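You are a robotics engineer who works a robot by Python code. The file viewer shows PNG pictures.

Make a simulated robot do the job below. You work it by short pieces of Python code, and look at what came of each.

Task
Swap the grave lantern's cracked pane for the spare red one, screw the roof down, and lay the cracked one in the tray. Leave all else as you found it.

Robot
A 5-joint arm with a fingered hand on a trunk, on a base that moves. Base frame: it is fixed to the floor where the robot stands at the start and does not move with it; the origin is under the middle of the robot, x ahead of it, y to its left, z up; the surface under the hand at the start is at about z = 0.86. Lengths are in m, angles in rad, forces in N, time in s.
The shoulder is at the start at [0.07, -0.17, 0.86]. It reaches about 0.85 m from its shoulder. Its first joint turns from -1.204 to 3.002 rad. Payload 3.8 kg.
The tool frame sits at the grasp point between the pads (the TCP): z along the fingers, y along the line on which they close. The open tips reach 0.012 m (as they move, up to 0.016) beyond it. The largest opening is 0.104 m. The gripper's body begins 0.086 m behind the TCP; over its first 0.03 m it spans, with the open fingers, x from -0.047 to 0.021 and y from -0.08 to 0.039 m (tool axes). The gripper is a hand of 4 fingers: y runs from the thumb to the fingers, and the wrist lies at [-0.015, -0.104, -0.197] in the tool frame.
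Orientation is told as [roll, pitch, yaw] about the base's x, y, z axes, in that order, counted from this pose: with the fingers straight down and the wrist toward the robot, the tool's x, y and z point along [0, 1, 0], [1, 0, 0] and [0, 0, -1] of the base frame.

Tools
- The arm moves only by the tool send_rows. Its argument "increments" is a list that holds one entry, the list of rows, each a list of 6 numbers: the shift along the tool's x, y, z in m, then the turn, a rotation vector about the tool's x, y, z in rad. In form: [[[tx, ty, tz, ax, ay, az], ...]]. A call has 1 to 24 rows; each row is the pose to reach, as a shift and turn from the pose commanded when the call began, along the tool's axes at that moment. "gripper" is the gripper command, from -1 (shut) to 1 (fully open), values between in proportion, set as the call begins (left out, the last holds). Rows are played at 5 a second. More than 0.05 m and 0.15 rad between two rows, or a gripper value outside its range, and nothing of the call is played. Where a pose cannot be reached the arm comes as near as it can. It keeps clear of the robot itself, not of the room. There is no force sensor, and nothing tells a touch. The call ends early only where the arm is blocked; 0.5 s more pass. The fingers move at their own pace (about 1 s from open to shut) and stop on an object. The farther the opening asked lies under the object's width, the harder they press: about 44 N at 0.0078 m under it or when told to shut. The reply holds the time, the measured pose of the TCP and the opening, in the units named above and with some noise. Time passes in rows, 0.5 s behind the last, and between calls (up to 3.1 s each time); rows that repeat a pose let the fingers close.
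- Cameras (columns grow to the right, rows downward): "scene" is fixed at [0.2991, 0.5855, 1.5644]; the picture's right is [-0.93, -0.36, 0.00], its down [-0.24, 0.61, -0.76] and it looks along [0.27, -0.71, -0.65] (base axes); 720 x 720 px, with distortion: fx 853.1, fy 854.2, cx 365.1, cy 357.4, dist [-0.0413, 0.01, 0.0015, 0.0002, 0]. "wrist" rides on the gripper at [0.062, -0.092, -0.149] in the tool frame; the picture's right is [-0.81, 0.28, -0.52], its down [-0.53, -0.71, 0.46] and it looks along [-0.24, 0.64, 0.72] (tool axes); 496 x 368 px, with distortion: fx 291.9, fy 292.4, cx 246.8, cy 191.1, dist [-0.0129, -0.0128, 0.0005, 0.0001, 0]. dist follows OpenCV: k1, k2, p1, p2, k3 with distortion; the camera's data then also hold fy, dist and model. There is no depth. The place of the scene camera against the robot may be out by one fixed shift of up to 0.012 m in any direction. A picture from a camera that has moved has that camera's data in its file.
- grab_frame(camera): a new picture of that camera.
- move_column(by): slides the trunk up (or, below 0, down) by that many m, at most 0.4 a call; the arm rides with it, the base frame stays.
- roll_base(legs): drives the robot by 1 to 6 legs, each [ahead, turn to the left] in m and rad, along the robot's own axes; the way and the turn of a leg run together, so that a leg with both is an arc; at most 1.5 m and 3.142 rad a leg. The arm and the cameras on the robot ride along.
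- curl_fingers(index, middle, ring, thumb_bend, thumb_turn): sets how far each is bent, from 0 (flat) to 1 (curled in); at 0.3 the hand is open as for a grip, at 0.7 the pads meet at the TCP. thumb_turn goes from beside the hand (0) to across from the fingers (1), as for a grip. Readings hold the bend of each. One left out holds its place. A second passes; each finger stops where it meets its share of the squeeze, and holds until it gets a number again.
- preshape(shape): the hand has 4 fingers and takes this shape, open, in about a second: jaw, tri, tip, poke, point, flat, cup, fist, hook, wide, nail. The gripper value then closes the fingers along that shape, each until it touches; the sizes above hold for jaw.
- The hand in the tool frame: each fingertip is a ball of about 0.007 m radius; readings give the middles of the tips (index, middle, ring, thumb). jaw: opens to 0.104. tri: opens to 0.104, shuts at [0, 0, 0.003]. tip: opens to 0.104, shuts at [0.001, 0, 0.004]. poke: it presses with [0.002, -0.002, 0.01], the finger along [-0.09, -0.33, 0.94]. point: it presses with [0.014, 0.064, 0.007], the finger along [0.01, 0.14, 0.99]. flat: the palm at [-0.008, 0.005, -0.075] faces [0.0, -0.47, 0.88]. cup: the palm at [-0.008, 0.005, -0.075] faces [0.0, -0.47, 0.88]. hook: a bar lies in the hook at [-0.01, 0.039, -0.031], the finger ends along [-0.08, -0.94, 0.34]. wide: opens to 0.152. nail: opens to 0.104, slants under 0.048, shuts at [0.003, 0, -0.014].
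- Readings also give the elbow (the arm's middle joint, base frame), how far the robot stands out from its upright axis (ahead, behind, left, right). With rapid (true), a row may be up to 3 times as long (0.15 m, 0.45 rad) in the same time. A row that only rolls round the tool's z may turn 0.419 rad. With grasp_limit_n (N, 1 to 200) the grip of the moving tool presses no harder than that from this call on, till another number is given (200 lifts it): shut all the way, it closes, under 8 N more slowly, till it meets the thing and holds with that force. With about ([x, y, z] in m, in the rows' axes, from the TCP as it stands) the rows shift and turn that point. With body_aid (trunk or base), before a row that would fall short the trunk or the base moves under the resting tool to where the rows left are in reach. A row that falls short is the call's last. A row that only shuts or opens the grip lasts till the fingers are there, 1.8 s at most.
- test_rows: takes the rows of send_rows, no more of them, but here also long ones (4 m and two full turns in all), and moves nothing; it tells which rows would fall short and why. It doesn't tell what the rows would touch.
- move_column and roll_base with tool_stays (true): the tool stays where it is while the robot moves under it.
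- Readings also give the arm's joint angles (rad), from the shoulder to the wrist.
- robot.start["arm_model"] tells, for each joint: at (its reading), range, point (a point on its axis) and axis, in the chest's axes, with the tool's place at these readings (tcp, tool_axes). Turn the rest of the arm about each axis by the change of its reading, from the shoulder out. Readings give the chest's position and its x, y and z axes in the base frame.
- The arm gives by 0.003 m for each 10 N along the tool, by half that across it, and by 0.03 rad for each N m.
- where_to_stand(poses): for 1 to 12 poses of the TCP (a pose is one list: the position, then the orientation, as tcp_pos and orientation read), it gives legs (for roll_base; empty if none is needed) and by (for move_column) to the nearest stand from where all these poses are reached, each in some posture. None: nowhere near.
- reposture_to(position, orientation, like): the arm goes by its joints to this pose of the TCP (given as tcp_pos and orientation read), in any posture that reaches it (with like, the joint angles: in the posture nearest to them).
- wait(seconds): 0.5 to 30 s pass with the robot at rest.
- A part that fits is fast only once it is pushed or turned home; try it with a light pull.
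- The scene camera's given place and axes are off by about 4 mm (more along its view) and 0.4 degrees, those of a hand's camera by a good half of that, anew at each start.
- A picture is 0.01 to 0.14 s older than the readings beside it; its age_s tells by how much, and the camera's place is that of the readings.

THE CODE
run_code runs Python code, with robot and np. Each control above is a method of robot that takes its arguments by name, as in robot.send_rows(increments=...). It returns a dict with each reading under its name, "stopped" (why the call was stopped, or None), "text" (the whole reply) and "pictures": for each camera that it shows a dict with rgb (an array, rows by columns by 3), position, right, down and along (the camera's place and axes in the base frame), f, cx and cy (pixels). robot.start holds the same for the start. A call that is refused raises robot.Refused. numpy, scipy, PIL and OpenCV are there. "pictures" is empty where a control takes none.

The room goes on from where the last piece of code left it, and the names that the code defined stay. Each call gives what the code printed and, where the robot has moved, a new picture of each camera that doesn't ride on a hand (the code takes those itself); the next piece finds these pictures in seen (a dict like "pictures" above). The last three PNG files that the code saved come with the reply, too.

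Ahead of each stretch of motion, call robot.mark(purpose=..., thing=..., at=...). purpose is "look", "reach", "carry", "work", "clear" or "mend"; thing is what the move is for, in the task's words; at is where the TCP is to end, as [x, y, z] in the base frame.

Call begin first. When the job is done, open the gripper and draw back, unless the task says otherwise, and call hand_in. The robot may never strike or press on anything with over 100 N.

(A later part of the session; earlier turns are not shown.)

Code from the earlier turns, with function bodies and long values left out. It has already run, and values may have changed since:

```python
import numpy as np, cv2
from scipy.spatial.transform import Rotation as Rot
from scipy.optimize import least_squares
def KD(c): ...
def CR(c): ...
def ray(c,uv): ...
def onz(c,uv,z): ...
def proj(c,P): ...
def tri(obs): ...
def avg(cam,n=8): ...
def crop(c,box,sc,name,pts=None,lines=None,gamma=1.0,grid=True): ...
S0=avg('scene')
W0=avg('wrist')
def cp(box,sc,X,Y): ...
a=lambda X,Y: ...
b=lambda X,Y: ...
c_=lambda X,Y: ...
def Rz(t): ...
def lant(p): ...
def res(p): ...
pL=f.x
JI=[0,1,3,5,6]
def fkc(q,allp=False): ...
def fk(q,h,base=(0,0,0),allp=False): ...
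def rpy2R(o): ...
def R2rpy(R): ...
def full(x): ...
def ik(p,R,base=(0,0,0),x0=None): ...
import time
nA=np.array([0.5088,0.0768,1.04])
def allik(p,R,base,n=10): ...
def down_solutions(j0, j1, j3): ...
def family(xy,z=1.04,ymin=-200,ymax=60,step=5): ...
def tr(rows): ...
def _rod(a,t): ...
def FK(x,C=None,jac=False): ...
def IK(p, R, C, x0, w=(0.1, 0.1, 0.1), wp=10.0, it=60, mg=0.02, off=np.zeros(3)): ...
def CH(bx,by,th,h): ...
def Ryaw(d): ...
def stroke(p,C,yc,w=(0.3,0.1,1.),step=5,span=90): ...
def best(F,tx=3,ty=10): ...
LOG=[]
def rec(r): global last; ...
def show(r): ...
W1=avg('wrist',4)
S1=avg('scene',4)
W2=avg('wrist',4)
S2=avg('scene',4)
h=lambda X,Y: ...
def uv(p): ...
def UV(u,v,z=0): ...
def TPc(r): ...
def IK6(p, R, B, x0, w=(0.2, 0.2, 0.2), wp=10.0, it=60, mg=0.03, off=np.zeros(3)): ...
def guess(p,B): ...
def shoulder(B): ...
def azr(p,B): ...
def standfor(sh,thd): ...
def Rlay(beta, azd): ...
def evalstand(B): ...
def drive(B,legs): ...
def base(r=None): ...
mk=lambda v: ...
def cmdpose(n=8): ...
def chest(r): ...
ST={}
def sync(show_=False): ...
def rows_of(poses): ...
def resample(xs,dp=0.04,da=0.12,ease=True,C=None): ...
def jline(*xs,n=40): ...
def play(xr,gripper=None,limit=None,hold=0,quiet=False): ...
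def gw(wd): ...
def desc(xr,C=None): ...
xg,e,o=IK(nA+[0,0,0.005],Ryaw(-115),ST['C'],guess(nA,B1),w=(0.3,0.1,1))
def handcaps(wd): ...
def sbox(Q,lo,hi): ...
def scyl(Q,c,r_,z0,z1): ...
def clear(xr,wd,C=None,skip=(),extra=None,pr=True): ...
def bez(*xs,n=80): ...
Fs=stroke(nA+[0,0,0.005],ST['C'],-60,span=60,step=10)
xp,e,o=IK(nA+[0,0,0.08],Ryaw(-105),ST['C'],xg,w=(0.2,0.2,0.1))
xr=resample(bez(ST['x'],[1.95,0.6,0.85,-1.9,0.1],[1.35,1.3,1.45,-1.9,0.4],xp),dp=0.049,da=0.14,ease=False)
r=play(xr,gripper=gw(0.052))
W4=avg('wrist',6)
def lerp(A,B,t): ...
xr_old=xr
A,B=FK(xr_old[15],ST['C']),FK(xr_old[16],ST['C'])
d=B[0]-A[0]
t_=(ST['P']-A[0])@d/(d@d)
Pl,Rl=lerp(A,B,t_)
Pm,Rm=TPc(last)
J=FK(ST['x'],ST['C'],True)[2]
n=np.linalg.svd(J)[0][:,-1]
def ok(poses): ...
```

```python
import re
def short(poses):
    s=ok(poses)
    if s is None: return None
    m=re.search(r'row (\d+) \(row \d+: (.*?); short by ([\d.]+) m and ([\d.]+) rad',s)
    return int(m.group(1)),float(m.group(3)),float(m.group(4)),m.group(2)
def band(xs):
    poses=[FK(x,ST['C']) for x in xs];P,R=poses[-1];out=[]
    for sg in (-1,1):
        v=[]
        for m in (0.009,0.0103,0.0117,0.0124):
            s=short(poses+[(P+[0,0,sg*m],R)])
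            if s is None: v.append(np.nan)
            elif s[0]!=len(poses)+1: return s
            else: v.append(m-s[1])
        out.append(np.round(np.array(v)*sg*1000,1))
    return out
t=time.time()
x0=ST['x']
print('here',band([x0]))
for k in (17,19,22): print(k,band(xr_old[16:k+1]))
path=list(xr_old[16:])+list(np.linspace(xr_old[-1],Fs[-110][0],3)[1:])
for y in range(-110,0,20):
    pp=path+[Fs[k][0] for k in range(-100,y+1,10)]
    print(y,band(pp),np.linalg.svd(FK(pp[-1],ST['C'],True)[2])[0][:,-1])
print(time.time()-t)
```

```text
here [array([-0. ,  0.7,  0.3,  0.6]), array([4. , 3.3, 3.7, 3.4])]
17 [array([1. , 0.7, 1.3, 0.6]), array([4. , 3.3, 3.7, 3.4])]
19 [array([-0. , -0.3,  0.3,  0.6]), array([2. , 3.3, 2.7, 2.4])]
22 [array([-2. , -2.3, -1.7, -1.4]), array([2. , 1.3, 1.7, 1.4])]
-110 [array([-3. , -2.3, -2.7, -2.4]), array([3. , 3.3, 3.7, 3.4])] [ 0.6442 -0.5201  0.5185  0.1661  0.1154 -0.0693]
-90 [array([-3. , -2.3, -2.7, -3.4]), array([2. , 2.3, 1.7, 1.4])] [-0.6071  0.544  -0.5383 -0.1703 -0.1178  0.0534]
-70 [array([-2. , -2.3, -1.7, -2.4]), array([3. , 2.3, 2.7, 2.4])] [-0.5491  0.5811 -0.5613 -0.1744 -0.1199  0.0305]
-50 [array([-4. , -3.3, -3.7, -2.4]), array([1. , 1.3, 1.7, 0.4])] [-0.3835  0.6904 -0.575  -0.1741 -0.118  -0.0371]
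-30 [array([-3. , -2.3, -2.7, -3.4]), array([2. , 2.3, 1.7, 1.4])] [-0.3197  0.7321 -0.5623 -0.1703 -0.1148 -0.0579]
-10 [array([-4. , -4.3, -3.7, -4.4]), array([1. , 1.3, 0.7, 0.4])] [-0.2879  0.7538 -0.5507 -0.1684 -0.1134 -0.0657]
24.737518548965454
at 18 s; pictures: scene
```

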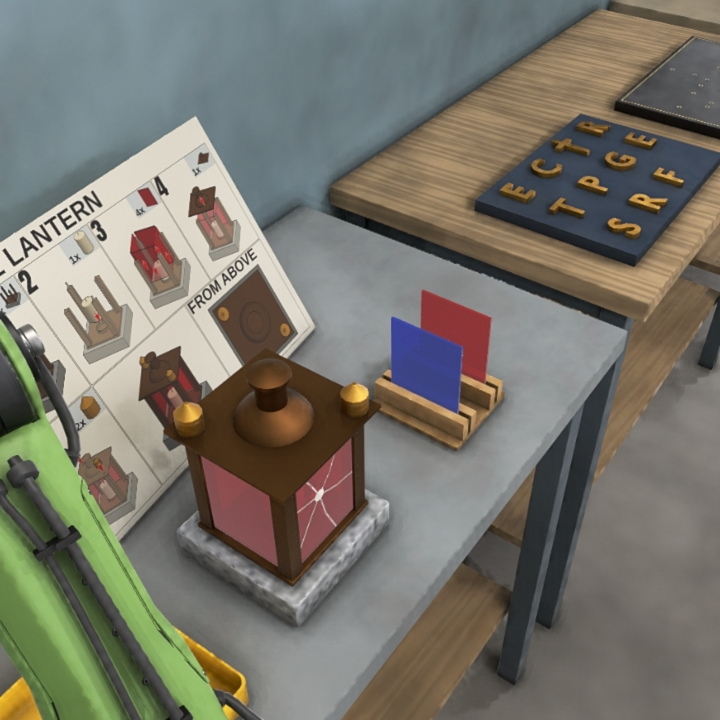

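```python
def bandc(xs,mags=(0.0093,0.0107,0.0120)):
    poses=[FK(x,ST['C']) for x in xs];P,R=poses[-1];out=[]
    n=np.linalg.svd(FK(xs[-1],ST['C'],True)[2])[0][:,-1][:3];n=n/np.linalg.norm(n)*np.sign(n[2])
    for sg in (-1,1):
        v=[]
        for m in mags:
            s=short(poses+[(P+n*sg*m,R)])
            if s is None or s[0]!=len(poses)+1: return None
            v.append(m-s[1])
        out.append(np.mean(v)*sg)
    return P+n*np.mean(out),R,np.array(xs[-1]),np.mean(out),(out[1]-out[0])/2
def probe_set(targets):
    out=[]
    for xt in targets:
        xs=resample(jline(ST['x'],xt),dp=0.07,da=0.16,ease=False)
        if len(xs)>22: xs=resample(jline(ST['x'],xt),dp=0.1,da=0.25,ease=False)
        b_=bandc(xs)
        if b_ is None: print('fail',np.round(xt,2));continue
        out.append(b_)
    return out
def normerr(P,R,x,C):
    x2,e,o=IK(P,R,C,x,w=(0.3,0.3,0.3),wp=1,mg=-0.1,it=6);Pq,Q,J,_=FK(x2,C,True)
    n=np.linalg.svd(J)[0][:,-1];n=n*np.sign(n[2])/np.linalg.norm(n[:3])
    return n@np.r_[P-Pq,cv2.Rodrigues(R@Q.T)[0][:,0]]
rg=np.random.default_rng(3)
tg=[Fs[y][0] for y in (-120,-90,-60,-40,-10)]+[xr_old[k] for k in (10,13,16,19,22)]+[rg.uniform([1.1,0.6,0.3,-1.95,-1],[2.0,1.9,1.1,-1.2,1]) for i in range(14)]
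t=time.time();PB=probe_set(tg);print(time.time()-t)
print([(round(b_[3]*1000,1),round(b_[4]*1000,1)) for b_ in PB])
def Cof(v,C0): return (C0[0]+v[:3],Rot.from_rotvec(v[3:6]).as_matrix()@C0[1])
def fitC(PB,C0,sp=0.003,sr=0.001):
    f=least_squares(lambda v:np.r_[[normerr(P,R,x,Cof(v,C0))/0.0003 for P,R,x,_,_ in PB],v[:3]/sp,v[3:]/sr],np.zeros(6),x_scale=0.001,diff_step=None)
    print('dC',f.x,'res mm',(f.fun[:-6]*0.3).round(1));return Cof(f.x,C0)
Cn=fitC(PB,ST['C'])
```

```text
48.20067548751831
[(np.float64(1.5), np.float64(0.8)), (np.float64(-0.2), np.float64(0.5)), (np.float64(0.5), np.float64(0.5)), (np.float64(0.3), np.float64(0.7)), (np.float64(0.3), np.float64(0.3)), (np.float64(0.8), np.float64(1.5)), (np.float64(0.3), np.float64(1.0)), (np.float64(1.7), np.float64(1.0)), (np.float64(0.3), np.float64(0.7)), (np.float64(-0.3), np.float64(0.3)), (np.float64(-0.2), np.float64(1.2)), (np.float64(2.2), np.float64(0.5)), (np.float64(0.5), np.float64(0.5)), (np.float64(0.3), np.float64(1.3)), (np.float64(-0.8), np.float64(0.5)), (np.float64(2.0), np.float64(0.7)), (np.float64(0.2), np.float64(2.2)), (np.float64(0.8), np.float64(1.2)), (np.float64(0.3), np.float64(0.7)), (np.float64(1.5), np.float64(0.5)), (np.float64(1.3), np.float64(1.3)), (np.float64(1.0), np.float64(0.3)), (np.float64(0.3), np.float64(0.7)), (np.float64(1.5), np.float64(0.5))]
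dC [ 0.0018  0.     -0.0006 -0.     -0.     -0.0023] res mm [ 0.7 -0.9 -0.1 -0.2 -0.3  0.3 -0.2  1.2 -0.1 -0.8 -1.   0.9 -0.5 -0.3 -1.4  1.4 -0.5  0.1 -0.2  0.7  0.6 -0.1 -0.2  0.7]
at 18 s; pictures: scene
```

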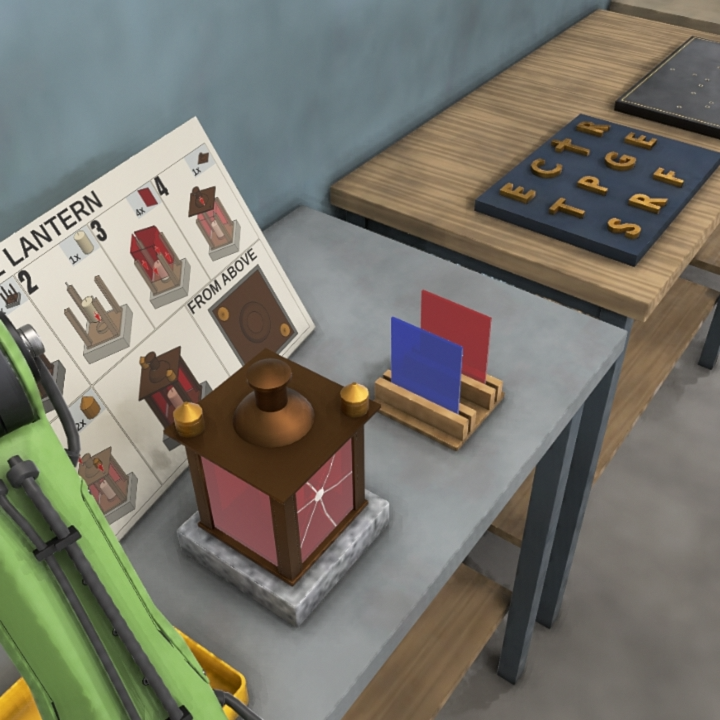

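```python
xs=resample(jline(ST['x'],xr_old[19]),dp=0.07,da=0.16,ease=False)
poses=[FK(x,ST['C']) for x in xs];P,R=poses[-1]
n=np.linalg.svd(FK(xs[-1],ST['C'],True)[2])[0][:,-1][:3];n=n/np.linalg.norm(n)*np.sign(n[2])
for sg in (-1,1):
    print([(round(m*1000,1),(lambda s:None if s is None else s[1]*1000)(short(poses+[(P+n*sg*m,R)]))) for m in np.r_[np.arange(0.001,0.008,0.0005),0.009,0.01,0.012,0.016,0.02,0.03]])
# rotation off the manifold
nn=np.linalg.svd(FK(xs[-1],ST['C'],True)[2])[0][:,-1];nn*=np.sign(nn[2]);print(nn);ax=nn[3:]/np.linalg.norm(nn[3:])
for sg in (-1,1):
    print([(m,(lambda s:None if s is None else s[1:3])(short(poses+[(P,Rot.from_rotvec(ax*sg*m).as_matrix()@R)]))) for m in (0.01,0.02,0.03,0.04,0.06,0.08,0.1,0.14)])
```

```text
[(np.float64(1.0), None), (np.float64(1.5), None), (np.float64(2.0), None), (np.float64(2.5), None), (np.float64(3.0), None), (np.float64(3.5), None), (np.float64(4.0), 4.0), (np.float64(4.5), 4.0), (np.float64(5.0), 5.0), (np.float64(5.5), 5.0), (np.float64(6.0), 6.0), (np.float64(6.5), 6.0), (np.float64(7.0), 7.0), (np.float64(7.5), 7.0), (np.float64(9.0), 9.0), (np.float64(10.0), 10.0), (np.float64(12.0), 12.0), (np.float64(16.0), 16.0), (np.float64(20.0), 20.0), (np.float64(30.0), 30.0)]
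[(np.float64(1.0), None), (np.float64(1.5), None), (np.float64(2.0), None), (np.float64(2.5), None), (np.float64(3.0), None), (np.float64(3.5), None), (np.float64(4.0), None), (np.float64(4.5), 4.0), (np.float64(5.0), 4.0), (np.float64(5.5), 5.0), (np.float64(6.0), 5.0), (np.float64(6.5), 6.0), (np.float64(7.0), 6.0), (np.float64(7.5), 7.0), (np.float64(9.0), 8.0), (np.float64(10.0), 9.0), (np.float64(12.0), 11.0), (np.float64(16.0), 15.0), (np.float64(20.0), 19.0), (np.float64(30.0), 29.0)]
[ 0.5742 -0.2225  0.7582  0.1083  0.173  -0.0654]
[(0.01, None), (0.02, None), (0.03, None), (0.04, None), (0.06, (0.002, 0.052)), (0.08, (0.001, 0.07)), (0.1, (0.001, 0.105)), (0.14, (0.001, 0.14))]
[(0.01, None), (0.02, None), (0.03, None), (0.04, None), (0.06, (0.001, 0.052)), (0.08, (0.002, 0.07)), (0.1, (0.001, 0.087)), (0.14, (0.002, 0.14))]
at 18 s; pictures: scene
```

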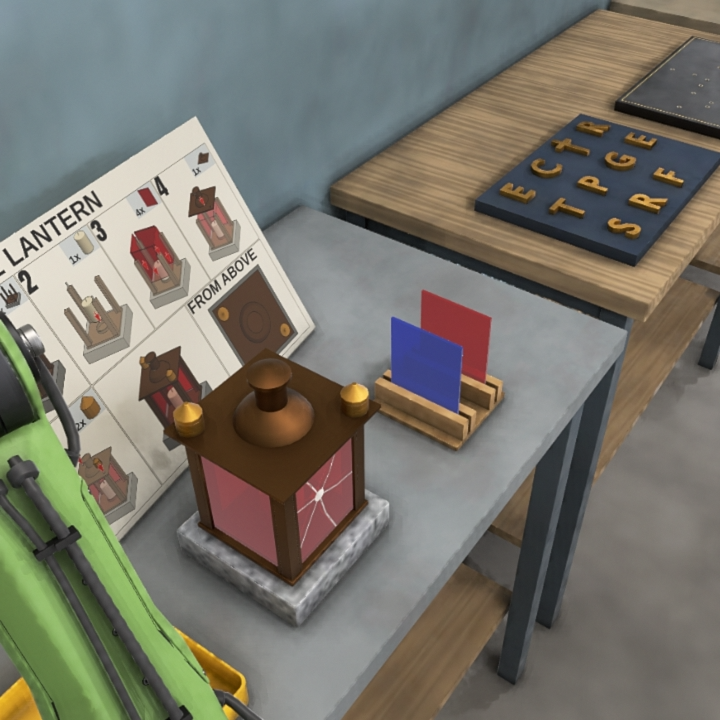

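```python
def bandc(xs,it=5):
    poses=[FK(x,ST['C']) for x in xs];P,R=poses[-1];out=[]
    n=np.linalg.svd(FK(xs[-1],ST['C'],True)[2])[0][:,-1][:3];n=n/np.linalg.norm(n)*np.sign(n[2])
    if short(poses) is not None: return None
    for sg in (-1,1):
        lo,hi=0.001,0.007
        for k in range(it):
            m=(lo+hi)/2
            if short(poses+[(P+n*sg*m,R)]) is None: lo=m
            else: hi=m
        out.append(sg*(lo+hi)/2)
    return P+n*np.mean(out),R,np.array(xs[-1]),np.mean(out),(out[1]-out[0])/2
t=time.time();PB=probe_set(tg);print(time.time()-t)
print([(round(float(b_[3])*1000,1),round(float(b_[4])*1000,1)) for b_ in PB])
Cn=fitC(PB,ST['C'])
```

```text
45.473453521728516
[(1.6, 3.8), (0.1, 3.8), (0.6, 3.7), (0.5, 3.8), (0.4, 3.7), (0.8, 6.2), (0.4, 5.0), (1.7, 4.1), (0.3, 3.8), (-0.2, 3.7), (0.0, 5.6), (1.9, 3.9), (0.3, 4.0), (0.3, 4.9), (-0.8, 3.8), (2.0, 4.0), (0.0, 6.9), (0.7, 5.1), (0.3, 3.8), (1.4, 3.8), (1.3, 5.6), (0.9, 3.9), (0.5, 3.8), (1.3, 3.7)]
dC [ 0.0014 -0.0001 -0.0004 -0.0001 -0.0001 -0.0017] res mm [ 0.8 -0.6 -0.1 -0.1 -0.2  0.2 -0.1  1.2 -0.2 -0.7 -0.7  0.7 -0.7 -0.4 -1.4  1.3 -0.6 -0.  -0.3  0.6  0.6 -0.  -0.1  0.5]
at 18 s; pictures: scene
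```

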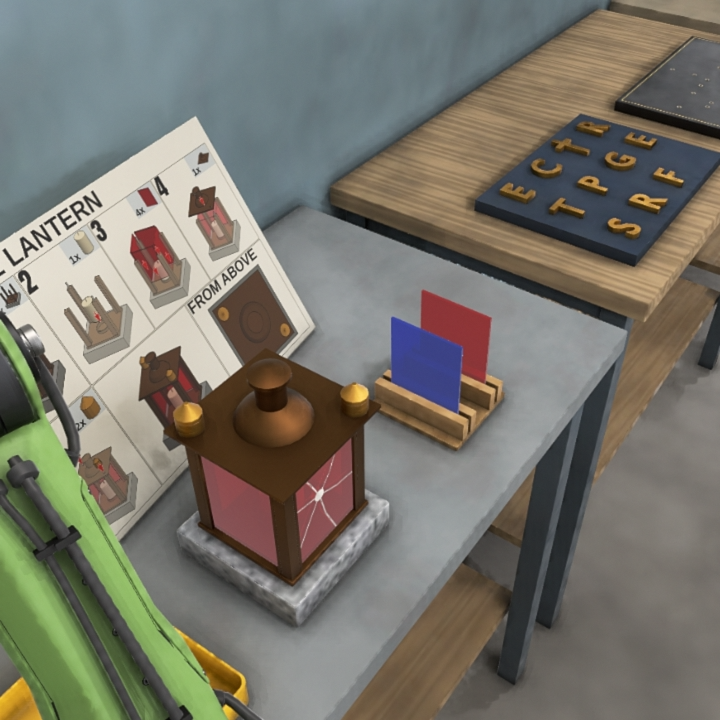

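```python
ST['C']=Cn
class Short(Exception): pass
def play(xr,gripper=None,limit=None,hold=0,quiet=False,chk=True):
    xr=list(xr)+[xr[-1]]*hold;r=None
    while xr:
        k=len(xr) if len(xr)<=24 else int(np.ceil(len(xr)/np.ceil(len(xr)/24)))
        part,xr=xr[:k],xr[k:]
        poses=[FK(x,ST['C']) for x in part];kw={}
        if gripper is not None: kw['gripper']=float(gripper)
        if limit is not None: kw['grasp_limit_n']=float(limit)
        r=rec(robot.send_rows(increments=[rows_of(poses)],**kw));gripper=None
        Pt,Rt=poses[-1];Pm,Rm=TPc(r);LOG[-1]['cmd']=(Pt,Rt,np.array(part[-1]))
        bad=[k_ for k_ in r if k_.startswith('out of reach')]
        if chk or bad or r['stopped']:
            ST['P'],ST['R'],_=cmdpose(4)
        else: ST['P'],ST['R']=Pt,Rt
        ST['x']=np.array(part[-1])
        dg=lambda A:np.degrees(Rot.from_matrix(Rt.T@A).as_rotvec()).round(1)
        if not quiet: print('t',r['time_s'],'tcp',Pm,'err',((Pm-Pt)*1000).round(1),dg(Rm),'aim',((ST['P']-Pt)*1000).round(1),dg(ST['R']),'w',r['gripper_width'],'dq',(np.array(r['joint angles'])[JI]-ST['x']).round(3),'h',r['chest position'][2])
        if r['stopped'] or bad:
            print(r['text']);sync(True);raise Short()
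    return r
sync(True)
xp,e,o=IK(nA+[0,0,0.08],Ryaw(-105),ST['C'],xg,w=(0.2,0.2,0.1))
xr=resample(bez(ST['x'],[1.33,1.38,1.25,-1.87,0.5],xp),dp=0.035,da=0.11);print(len(xr));clear(xr,0.052)
print(tr(rows_of([FK(x,ST['C']) for x in xr[:24]])))
r=play(xr)
W5=avg('wrist',6);S5=avg('scene',4);crop(W5,(0,0,496,368),2.5,'a.png',gamma=0.8)
```

```text
cmd [0.7006 0.3379 1.1285] [ 12.0178  -5.2713 -46.8386] off manifold 0.0005 [-0.3573  0.5344 -0.2971]
11
clear {'knob': (0.0204, 7, 5), 'nutA': (0.0439, 10, 0), 'nutB': (0.0515, 5, 5)}
every row is in reach
fingertips at the last pose, as now bent (base frame): [[0.513, 0.044, 1.122], [0.496, 0.045, 1.12], [0.479, 0.045, 1.122], [0.512, 0.11, 1.112]]
t 20.4 tcp [0.5086 0.0771 1.1194] err [ 0.   0.1 -0.3] [ 0.2 -0.1 -0.2] aim [-0.3  0.2 -0. ] [ 0. -0.  0.] w 0.0517 dq [ 0.005  0.     0.    -0.001 -0.004] h 1.05
at 20 s; pictures: scene, a.png
```

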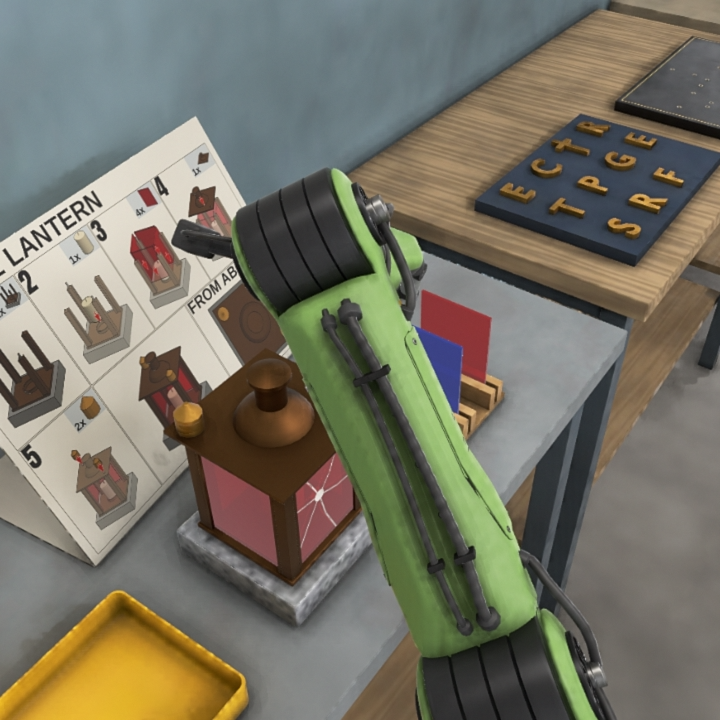

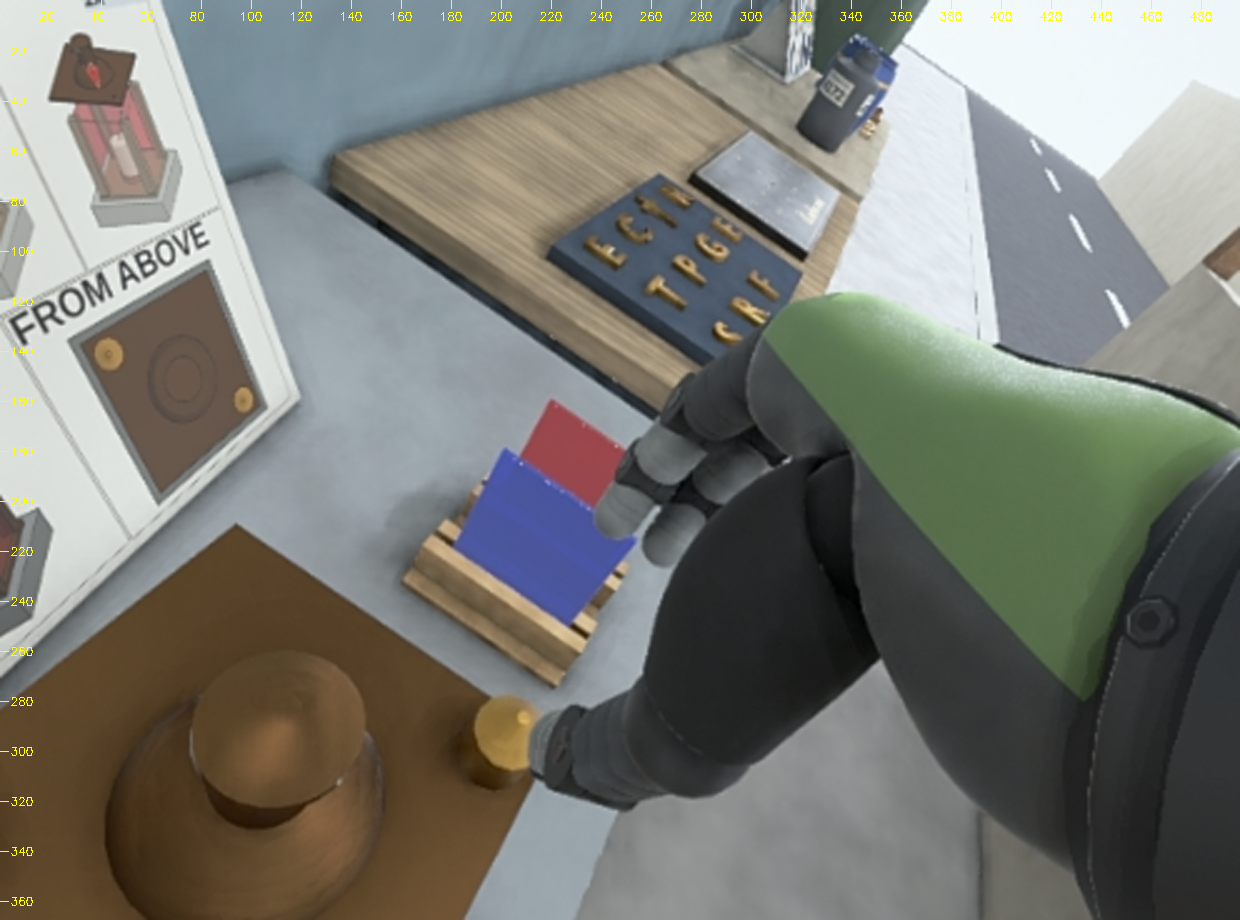

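```python
L,_=lant(pL)
def circ(c,r_,n=48): 
    t=np.linspace(0,2*np.pi,n);return np.array(c)+r_*np.c_[np.cos(t),np.sin(t),0*t]
hr_,zr_=pL[3],pL[4]
lines=[[L(hr_,hr_,zr_),L(hr_,-hr_,zr_),L(-hr_,-hr_,zr_),L(-hr_,hr_,zr_)],circ([*nA[:2],1.029],0.012),circ([*nA[:2],1.047],0.012)]
crop(W5,(30,195,250,368),6,'a.png',gamma=0.7,lines=lines,pts=[[*nA[:2],1.06]])
crop(W5,(150,150,270,325),7,'b.png',gamma=0.7)
SS=avg('scene',2)
Sall=dict(S0);Sall['rgb']=np.mean([S0['rgb'],S1['rgb']],0).astype(np.uint8)
crop(S0,(330,372,386,426),18,'c.png',gamma=0.7)
```

```text
at 20 s; pictures: a.png, b.png, c.png
```

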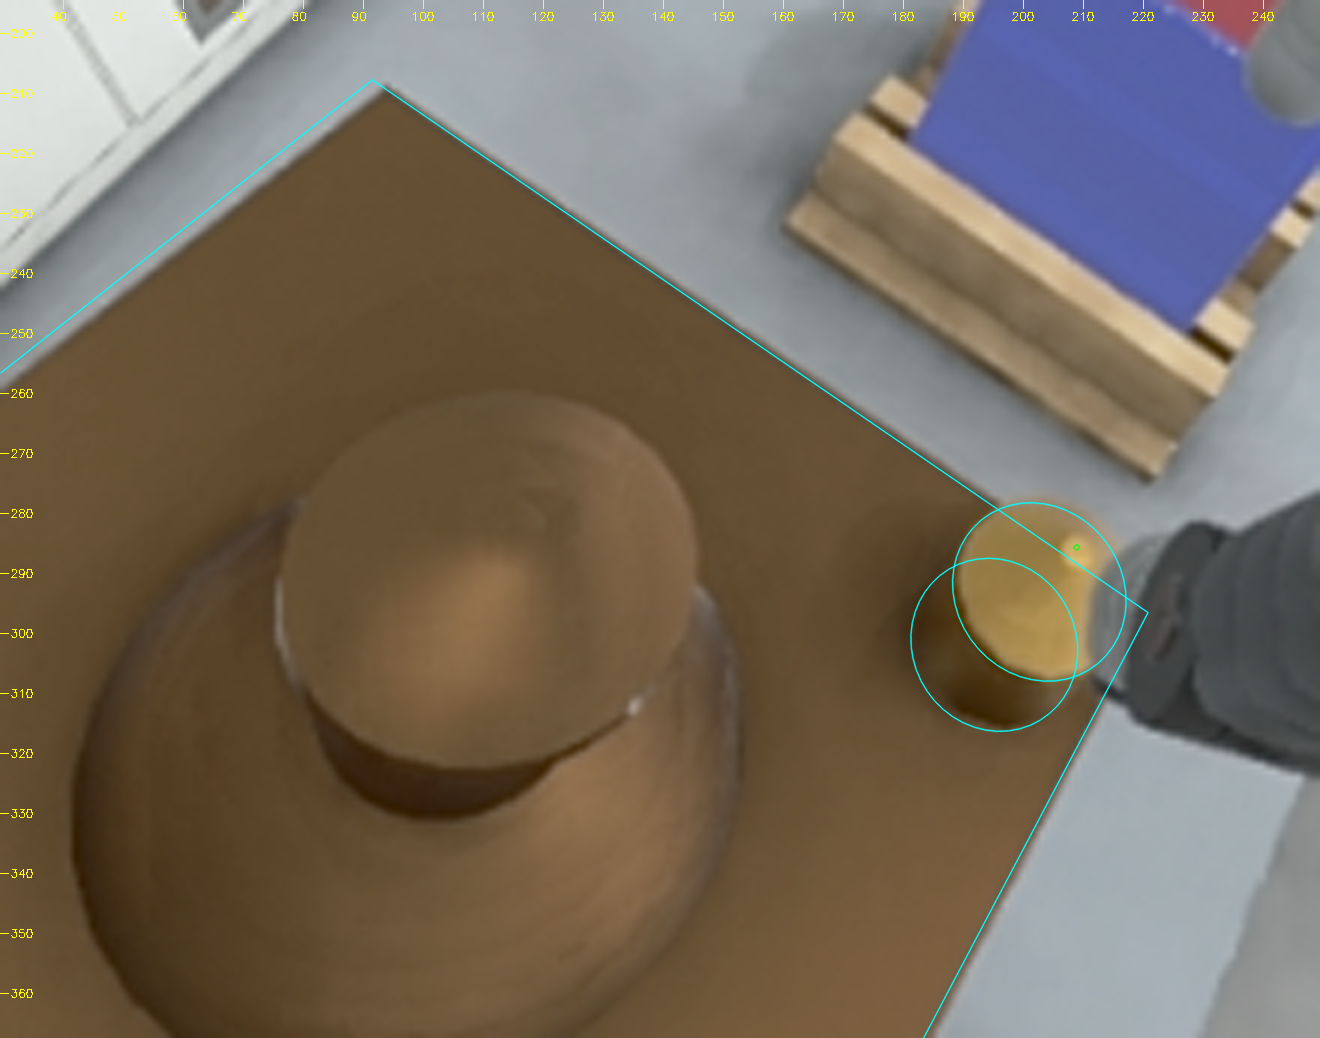

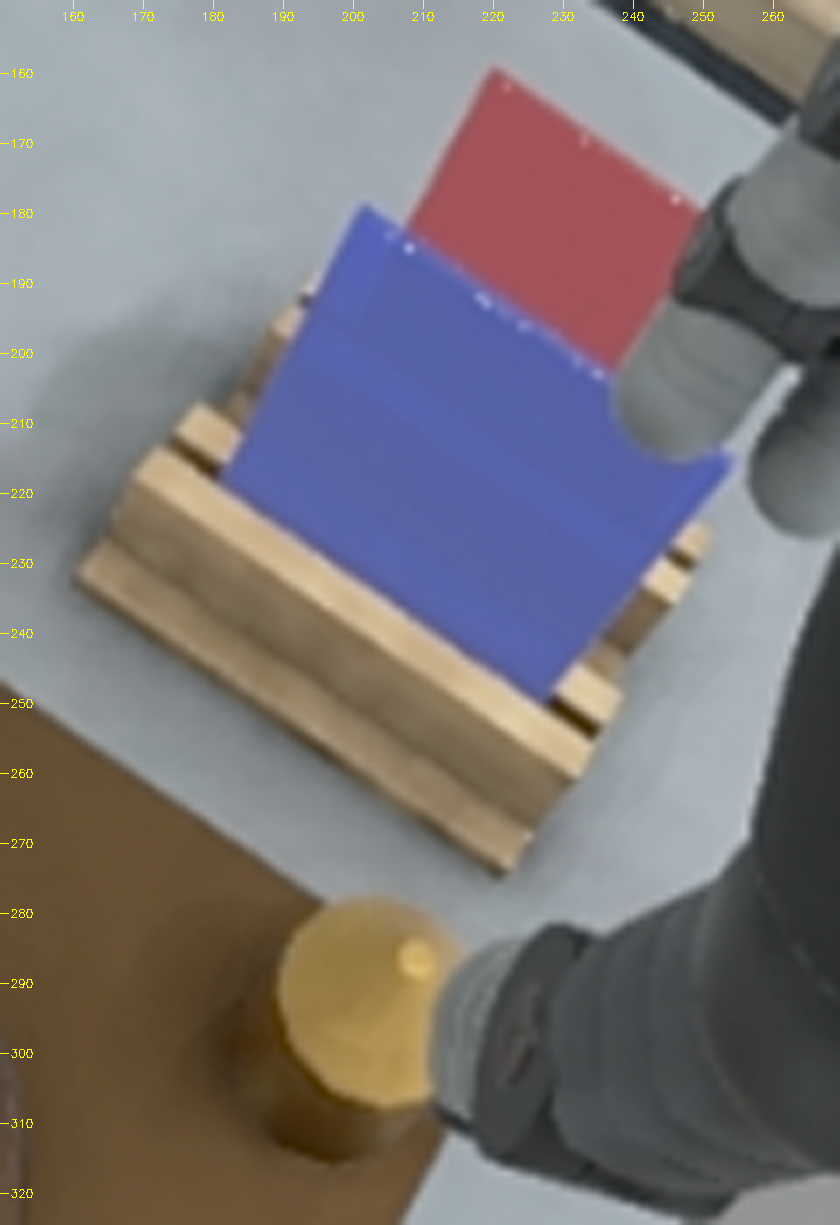

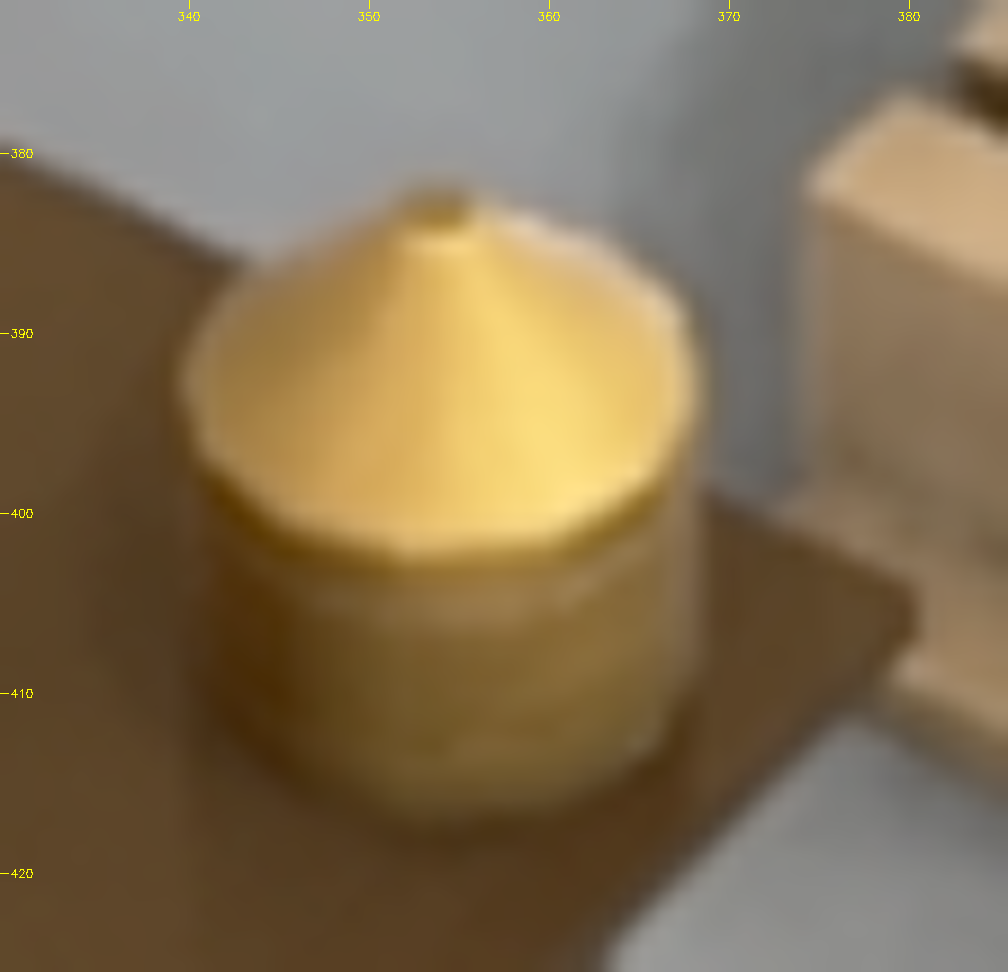

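```python
d5=lambda X,Y:cp((30,195),6,X,Y);e5=lambda X,Y:cp((150,150),7,X,Y);f5=lambda X,Y:cp((0,0),2.5,X,Y)
CAM={'S':S0,'W0':W0,'W1':W1,'W2':W2,'W4':W4,'W5':W5}
LN=['cx','cy','yaw','hr','zr','hb','zb','hs','zs','hn','zn','zt']
def Lp(p,x,y,z): return Rz(p['yaw'])@np.array([x,y,0])+[p['cx'],p['cy'],z]
MP={}
for nm,(sx,sy) in {'++':(1,1),'+-':(1,-1),'--':(-1,-1),'-+':(-1,1)}.items():
    MP['roof'+nm]=lambda p,sx=sx,sy=sy:Lp(p,sx*p['hr'],sy*p['hr'],p['zr'])
    MP['plate'+nm]=lambda p,sx=sx,sy=sy:Lp(p,sx*p['hb'],sy*p['hb'],p['zb'])
    MP['stone'+nm]=lambda p,sx=sx,sy=sy:Lp(p,sx*p['hs'],sy*p['hs'],p['zs'])
    MP['apex'+nm]=lambda p,sx=sx,sy=sy:Lp(p,sx*p['hn'],sy*p['hn'],p['zn'])
MP['foot']=lambda p:Lp(p,-p['hs'],p['hs'],p['zt'])
OBS=[('S','roof++',a(63,428),.6),('S','roof+-',a(525,62),.8),('S','roof--',(380.6,404.6),.5),('S','roof-+',a(603,755),1.),
('S','plate++',a(217,850),.6),('S','plate-+',a(641,1115),.6),('S','plate--',a(981,750),.6),
('S','stone++',a(118,880),1.2),('S','stone-+',a(662,1225),1.5),('S','stone--',a(1079,752),1.2),('S','foot',a(665,1320),1.5),
('S','apex++',a(163,305),.4),('S','apex--',(353.8,383.0),.3),
('W0','roof+-',c_(461,516),.4),('W0','plate+-',c_(326,742),.6),('W0','stone+-',c_(419,750),1.),('W1','roof+-',h(160,519),.6),('W1','stone+-',h(157,568),1.),
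('W5','roof+-',d5(388,88),.4),('W5','apex--',e5(415,958),.4),
('S','blueF',b(226,294),.6),('W5','blueF',e5(365,204),.5),('W0','blueF',c_(850,1281),1.2),
('S','blueN',b(718,500),.6),('W5','blueN',e5(735,457),.6),
('S','redF',b(438,103),.6),('W5','redF',e5(495,67),.5),
('S','rackF',b(103,750),.6),('W5','rackF',e5(134,475),.5),('W0','rackF',c_(660,1190),.6),('W1','rackF',h(233,704),.8),
('S','rackN',b(728,1050),.6),('W5','rackN',e5(578,780),.6),
('S','cardR',(315.3,328.5),.8),('W5','cardR',f5(301,398),.6),('W1','cardR',h(395,625),.7),
('S','cardL',(95,565),.8),('W1','cardL',h(26,370),.7),
('S','cardTR',(195.5,116.3),.7),('W4','cardTR',f5(1102,260),.6),
('W1','cardTL',h(181,80),.6),('W4','cardTL',f5(667,208),.6),('W2','cardTL',h(850,674),1.5)]
PAR=dict(zip(LN,pL[:12]))
def corr(c,v,iswrist):
    o=dict(c);M=CR(c)
    if iswrist: # v in camera axes
        o['position']=c['position']+M.T@v[:3];M2=Rot.from_rotvec(v[3:6]).as_matrix().T@M
    else:
        o['position']=c['position']+v[:3];M2=Rot.from_rotvec(v[3:6]).as_matrix().T@M
    o['right'],o['down'],o['along']=M2;return o
CAL={'S':np.zeros(6),'W':np.zeros(6)}
def BA(extra=None,verbose=True):
    free=sorted({o[1] for o in OBS if o[1] not in MP});wn=[k for k in CAM if k!='S'];pn=list(PAR)
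    P0=[tri([(CAM[o[0]],o[2]) for o in OBS if o[1]==n_])[0] for n_ in free]
    def unpack(v):
        p=dict(zip(pn,v[:len(pn)]));i=len(pn);vs=v[i:i+6];vw=v[i+6:i+12];i+=12
        cams={'S':corr(CAM['S'],vs,False)};ex=[]
        for k in wn:
            cams[k]=corr(CAM[k],vw+v[i:i+6],True);ex+=list(v[i:i+6]/np.r_[[0.0008]*3,[0.0012]*3]);i+=6
        pts={n_:v[i+3*j:i+3*j+3] for j,n_ in enumerate(free)}
        return p,vs,vw,cams,pts,ex
    def rs(v):
        p,vs,vw,cams,pts,ex=unpack(v);r=[]
        for k,n_,q,s in OBS: r+=list((proj(cams[k],MP[n_](p) if n_ in MP else pts[n_])[0]-q)/s)
        r+=ex+list(vs/np.r_[[0.007]*3,[0.006]*3])+list(vw/np.r_[[0.002]*3,[0.004]*3])+[(p['zt']-0.86)/0.004]
        if extra: r+=list(extra(p,cams,pts))
        return np.array(r)
    f=least_squares(rs,np.r_[list(PAR.values()),CAL['S'],CAL['W'],np.zeros(6*len(wn)),np.ravel(P0)],x_scale=0.001,loss='soft_l1',f_scale=2)
    p,vs,vw,cams,pts,ex=unpack(f.x);sd=np.sqrt(np.diag(np.linalg.inv(f.jac.T@f.jac)))
    PAR.update(p);CAL['S']=vs;CAL['W']=vw
    if verbose:
        print({k:(round(float(v),4),round(float(s),4)) for (k,v),s in zip(p.items(),sd)});print('S',vs,'W',vw)
        print({k:v.round(4) for k,v in pts.items()})
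        print([(o[0],o[1],(f.fun[2*i:2*i+2]*o[3]).round(1)) for i,o in enumerate(OBS) if np.abs(f.fun[2*i:2*i+2]).max()>1.8])
    return cams,pts
cams,PTS=BA()
print(MP['apex--'](PAR),MP['apex++'](PAR))
```

```text
{'cx': (0.5711, 0.0009), 'cy': (0.1142, 0.0009), 'yaw': (-0.2484, 0.0044), 'hr': (0.0674, 0.0005), 'zr': (1.0281, 0.0024), 'hb': (0.0586, 0.0005), 'zb': (0.8991, 0.0031), 'hs': (0.0741, 0.0007), 'zs': (0.8932, 0.0033), 'hn': (0.0508, 0.0004), 'zn': (1.0576, 0.0024), 'zt': (0.8603, 0.0032)}
S [-0.0028 -0.0061 -0.0116  0.003  -0.0095  0.002 ] W [-0.001  -0.0004 -0.0018 -0.002   0.0018 -0.0002]
{'blueF': array([ 0.5407, -0.1041,  0.9901]), 'blueN': array([ 0.4559, -0.084 ,  0.9898]), 'cardL': array([0.7275, 0.217 , 0.8659]), 'cardR': array([ 0.6778, -0.1966,  0.8656]), 'cardTL': array([0.8775, 0.2013, 1.1219]), 'cardTR': array([ 0.8298, -0.2194,  1.1228]), 'rackF': array([ 0.5548, -0.0819,  0.91  ]), 'rackN': array([ 0.4432, -0.0685,  0.8947]), 'redF': array([ 0.5259, -0.1622,  0.9903])}
[('S', 'rackF', array([-2.1, -0.2])), ('W5', 'rackF', array([1.3, 2.6])), ('W0', 'rackF', array([ 1.7, -0.2])), ('W2', 'cardTL', array([-5.6, -0.9]))]
[0.5094 0.0775 1.0576] [0.6327 0.1509 1.0576]
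at 20 s; pictures: none, as the robot has not moved
```

```python
OBS=[o for o in OBS if not (o[0]=='W2' or (o[1]=='rackF' and o[0] in('W0','W1')))]
OBS+=[('W0','rackBF',c_(660,1190),.6),('W1','rackBF',h(233,704),.8),('W5','rackBF',e5(76,572),.6)]
CAL={'S':np.zeros(6),'W':np.zeros(6)}
cams,PTS=BA()
print(MP['apex--'](PAR),MP['apex++'](PAR))
P,R=TPc(last);tips=P+np.array(last['fingertips'])@R.T
crop(cams['W5'],(200,170,300,330),7,'a.png',pts=tips,gamma=0.7)
P,R=TPc(LOG[2]);tips=P+np.array(LOG[2]['fingertips'])@R.T
crop(corr(S2,CAL['S'],False),(0,380,400,600),3,'b.png',pts=tips,gamma=0.7)
```

```text
{'cx': (0.5706, 0.0009), 'cy': (0.1144, 0.0009), 'yaw': (-0.2488, 0.0044), 'hr': (0.0676, 0.0005), 'zr': (1.0275, 0.0025), 'hb': (0.0587, 0.0005), 'zb': (0.898, 0.0031), 'hs': (0.0743, 0.0007), 'zs': (0.8921, 0.0033), 'hn': (0.0509, 0.0004), 'zn': (1.0571, 0.0024), 'zt': (0.8594, 0.0032)}
S [-0.0023 -0.004  -0.01    0.0021 -0.007   0.0023] W [-0.0009  0.0003 -0.0022 -0.002   0.0021  0.0004]
{'blueF': array([ 0.5399, -0.1048,  0.9892]), 'blueN': array([ 0.4549, -0.0853,  0.9882]), 'cardL': array([0.7277, 0.2171, 0.8643]), 'cardR': array([ 0.6776, -0.1979,  0.864 ]), 'cardTL': array([0.8775, 0.2014, 1.1211]), 'cardTR': array([ 0.8295, -0.2206,  1.1221]), 'rackBF': array([ 0.5601, -0.0897,  0.8642]), 'rackF': array([ 0.5576, -0.0986,  0.8934]), 'rackN': array([ 0.442 , -0.0699,  0.8924]), 'redF': array([ 0.5252, -0.1646,  0.9882])}
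[]
[0.5087 0.0776 1.0571] [0.6324 0.1512 1.0571]
at 20 s; pictures: a.png, b.png
```

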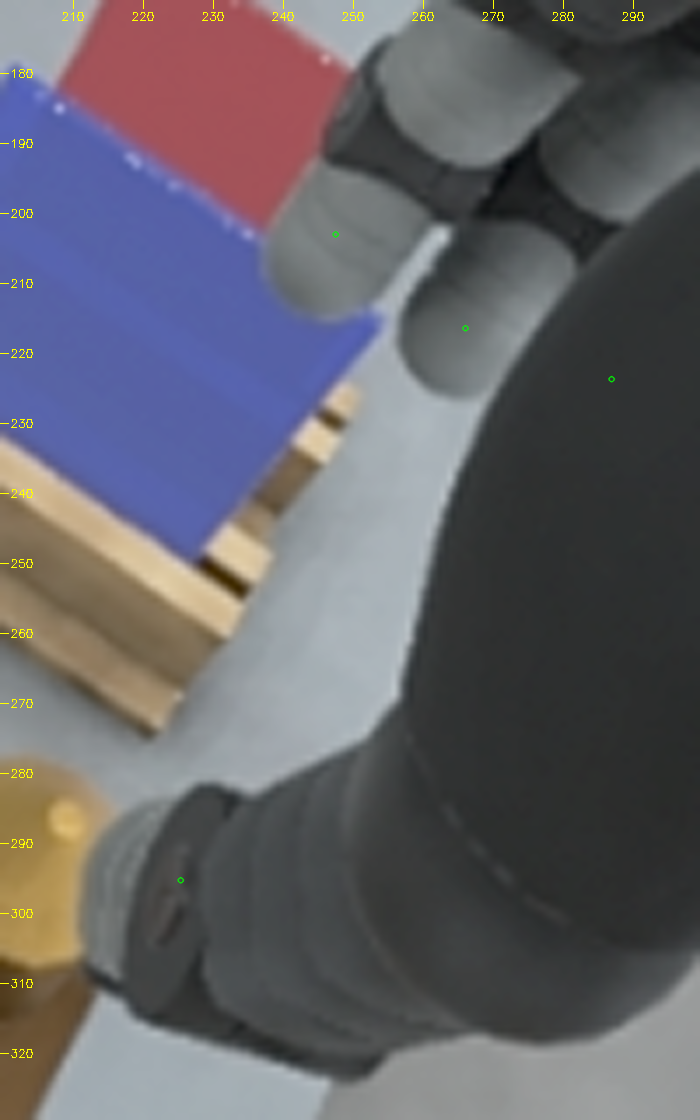

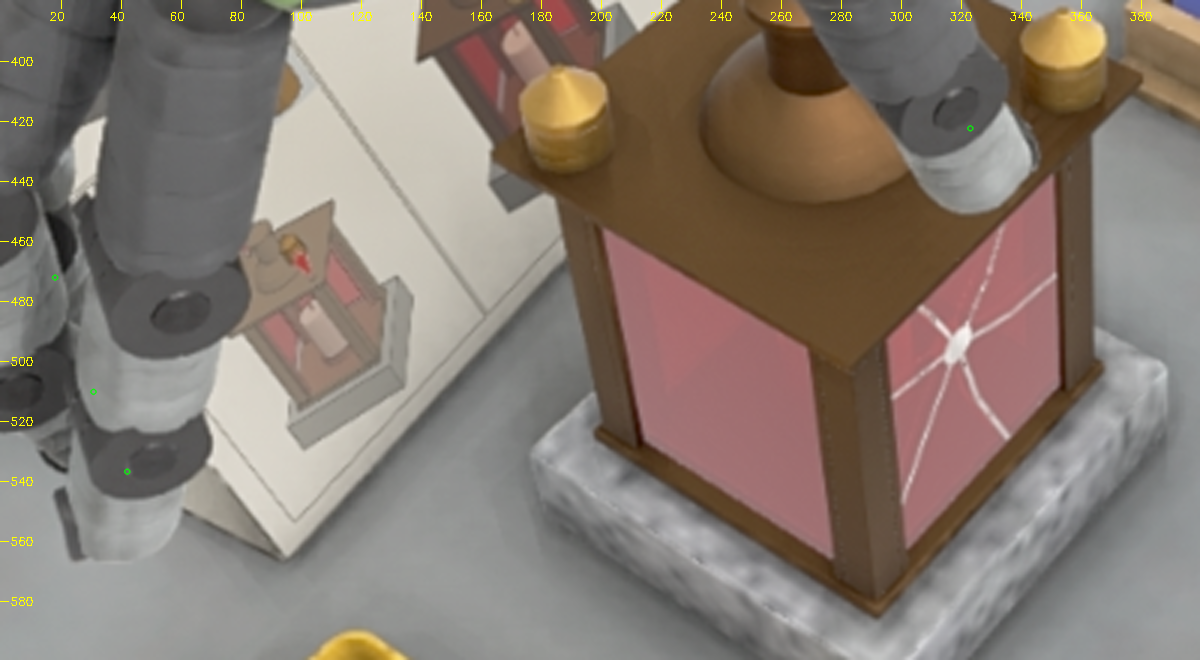

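```python
def tipsW(r): 
    P,R=TPc(r);return P+np.array(r['fingertips'])@R.T
t2=tipsW(LOG[2]);t5=tipsW(last)
FIX=[('S',t2[0],(43,549.5),3.5),('S',t2[3],(323,433.5),3.5),('W5',t5[0],(247,205.3),1.5),('W5',t5[1],(266.3,217),1.5)]
def extra(p,cams,pts):
    return np.concatenate([(proj(cams[k],P)[0]-q)/s for k,P,q,s in FIX])
cams,PTS=BA(extra)
print(MP['apex--'](PAR),MP['apex++'](PAR),extra(PAR,cams,PTS))
```

```text
{'cx': (0.571, 0.0006), 'cy': (0.1141, 0.0008), 'yaw': (-0.2496, 0.0036), 'hr': (0.0673, 0.0003), 'zr': (1.0298, 0.0014), 'hb': (0.0584, 0.0004), 'zb': (0.9006, 0.0021), 'hs': (0.0739, 0.0005), 'zs': (0.8947, 0.0023), 'hn': (0.0506, 0.0003), 'zn': (1.0596, 0.0013), 'zt': (0.8613, 0.0027)}
S [ 0.0004 -0.0083 -0.0081 -0.0015 -0.0066  0.0023] W [-0.0006 -0.0011 -0.0021 -0.0033  0.0016  0.0006]
{'blueF': array([ 0.5404, -0.1039,  0.9912]), 'blueN': array([ 0.4558, -0.0846,  0.9902]), 'cardL': array([0.7274, 0.2165, 0.8671]), 'cardR': array([ 0.6775, -0.1973,  0.8654]), 'cardTL': array([0.8778, 0.2013, 1.1216]), 'cardTR': array([ 0.8299, -0.2216,  1.1216]), 'rackBF': array([ 0.5604, -0.0889,  0.8668]), 'rackF': array([ 0.558 , -0.0982,  0.8951]), 'rackN': array([ 0.4429, -0.0695,  0.8945]), 'redF': array([ 0.5257, -0.1635,  0.99  ])}
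[]
[0.5094 0.0776 1.0596] [0.6325 0.1507 1.0596] [-0.3247 -0.5357  0.4722 -0.7639  0.1228 -0.3475 -0.3636  0.7683]
at 20 s; pictures: none, as the robot has not moved
```

```python
LC=uv(np.array([PAR['cx'],PAR['cy'],0]))[:2]
NA=np.array([0.5094,0.0776,1.0412]);NB=np.array([0.6325,0.1507,1.0412])
OFF=np.array([-0.002,0.001,0.003])
def xat(p,yaw,x0,w=(0.3,0.1,1.),off=OFF):
    x,e,o=IK(np.array(p),Ryaw(yaw),ST['C'],x0,w=w,wp=30,off=off);assert e<4e-4,(e,p,yaw);return x
def turnpath(p,y0,y1,dz=0.,x0=None,n=None,w=(0.3,0.1,1.)):
    n=n or int(abs(y1-y0)/2)+2;x=ST['x'] if x0 is None else x0;o=[]
    for t in np.linspace(0,1,n):
        x=xat(np.array(p)+[0,0,dz*t],y0+(y1-y0)*t,x,w=w);o.append(x)
    return np.array(o)
def yawof(x): 
    R=FK(x,ST['C'])[1];return np.degrees(np.arctan2(R[1,1],R[0,1]))
xs=[ST['x']];x=ST['x'];y0=yawof(x)
for t in np.linspace(0,1,30)[1:]:
    x=xat(NA+[0,0,0.0755*(1-t)],-105-10*min(1,t*1.2),x,w=(0.2+0.1*t,0.2-0.1*t,0.1+0.9*t**3));xs.append(x)
xr=resample(xs,dp=0.016,da=0.09);desc(xr);clear(xr,0.044)
print(tr(rows_of([FK(x,ST['C']) for x in xr])))
```

```text
[ 1.15  1.68  0.92 -1.84  0.81] tcp [0.511 0.079 1.114] uv [0.476 0.201] rpy [  8.  -8. -96.] elb [0.22 0.4  1.09] wr [0.41 0.32 1.29]
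[ 1.13  1.68  0.88 -1.85  0.89] tcp [0.511 0.079 1.102] uv [0.476 0.201] rpy [   9.   -6. -100.] elb [0.22 0.4  1.09] wr [0.42 0.32 1.28]
[ 1.11  1.67  0.85 -1.87  0.98] tcp [0.511 0.078 1.093] uv [0.476 0.201] rpy [  10.   -4. -105.] elb [0.22 0.4  1.09] wr [0.43 0.32 1.28]
[ 1.09  1.67  0.82 -1.88  1.06] tcp [0.511 0.078 1.082] uv [0.476 0.201] rpy [  11.   -3. -109.] elb [0.23 0.4  1.09] wr [0.44 0.32 1.27]
[ 1.07  1.66  0.78 -1.89  1.13] tcp [0.511 0.078 1.067] uv [0.477 0.201] rpy [  10.   -2. -113.] elb [0.23 0.4  1.09] wr [0.44 0.32 1.26]
[ 1.05  1.65  0.73 -1.89  1.16] tcp [0.511 0.078 1.052] uv [0.477 0.201] rpy [   9.   -1. -115.] elb [0.23 0.41 1.09] wr [0.45 0.31 1.24]
[ 1.05  1.64  0.71 -1.89  1.16] tcp [0.511 0.078 1.044] uv [0.477 0.201] rpy [   8.   -0. -115.] elb [0.23 0.41 1.09] wr [0.46 0.31 1.24]
clear {'roof': (0.0004, 6, 0), 'body': (0.0034, 6, 0), 'knob': (0.0081, 6, 0), 'nutA': (0.0083, 5, 5)}
every row is in reach
fingertips at the last pose, as now bent (base frame): [[0.504, 0.045, 1.042], [0.488, 0.053, 1.04], [0.473, 0.059, 1.041], [0.526, 0.109, 1.042]]
at 20 s; pictures: scene
```

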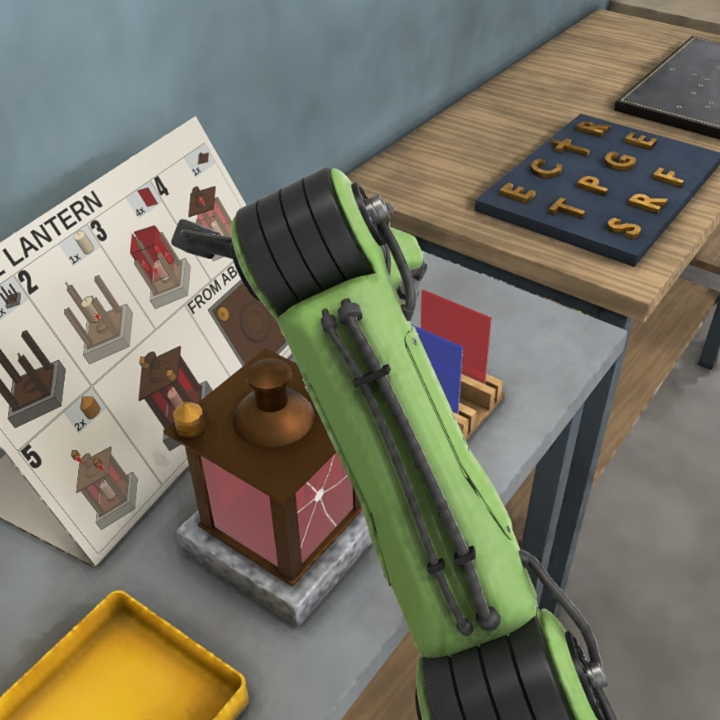

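```python
def handcaps(wd):
    yt=wd/2+0.007;caps=[];zt=0.004
    caps+=[((0,-yt,zt-0.001),(0,-yt-0.008+0.1*wd,-0.02),0.0078),((0,-yt-0.008+0.1*wd,-0.02),(-0.003,-0.03-0.22*wd,-0.05),0.010),((-0.003,-0.03-0.22*wd,-0.05),(-0.005,-0.05,-0.09),0.017)]
    for x,dz in [(0.006,0),(-0.011,0),(-0.028,-0.004)]:
        pip=(x,0.032+0.24*wd,-0.028+dz-0.06*wd)
        caps+=[((x,yt,zt+dz),pip,0.0075),(pip,(x*1.2+0.002,0.032,-0.072),0.01)]
    caps+=[((0.005,0.028,-0.08),(0.0,-0.06,-0.14),0.018),((-0.03,0.028,-0.08),(-0.03,-0.06,-0.14),0.018),((-0.015,-0.075,-0.158),(-0.015,-0.104,-0.197),0.046),((0.066,-0.10,-0.158),(0.07,-0.11,-0.168),0.024)]
    P=[];Rr=[]
    for a_,b_,r_ in caps:
        for t in np.linspace(0,1,5): P.append(np.array(a_)*(1-t)+np.array(b_)*t);Rr.append(r_)
    return np.array(P),np.array(Rr)
def wr(n=5): return corr(avg('wrist',n),CAL['W'],True)
def sc(n=5): return corr(avg('scene',n),CAL['S'],False)
def nutlines(p,z0=1.0295): return [circ([p[0],p[1],z0],0.012),circ([p[0],p[1],z0+0.018],0.012)]
r=play(xr,gripper=gw(0.044))
W6=wr();print(r['fingertips'])
crop(W6,(170,170,330,330),7,'a.png',gamma=0.7,lines=nutlines(NA),pts=np.r_[tipsW(r),[[*NA[:2],1.0596]]])
crop(W6,(0,0,496,368),2,'b.png',gamma=0.7)
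```

```text
t 22.4 tcp [0.513  0.079  1.0445] err [1.7 1.1 0.1] [ 0.1  0.3 -0.2] aim [0.5 0.5 0.3] [ 0. -0.  0.] w 0.0431 dq [ 0.004  0.002  0.006 -0.001 -0.002] h 1.0477
[[0.0059, 0.0295, 0.0046], [-0.0113, 0.0293, 0.0035], [-0.0264, 0.0301, -0.0002], [0.0, -0.0295, 0.003]]
at 22 s; pictures: scene, a.png, b.png
```

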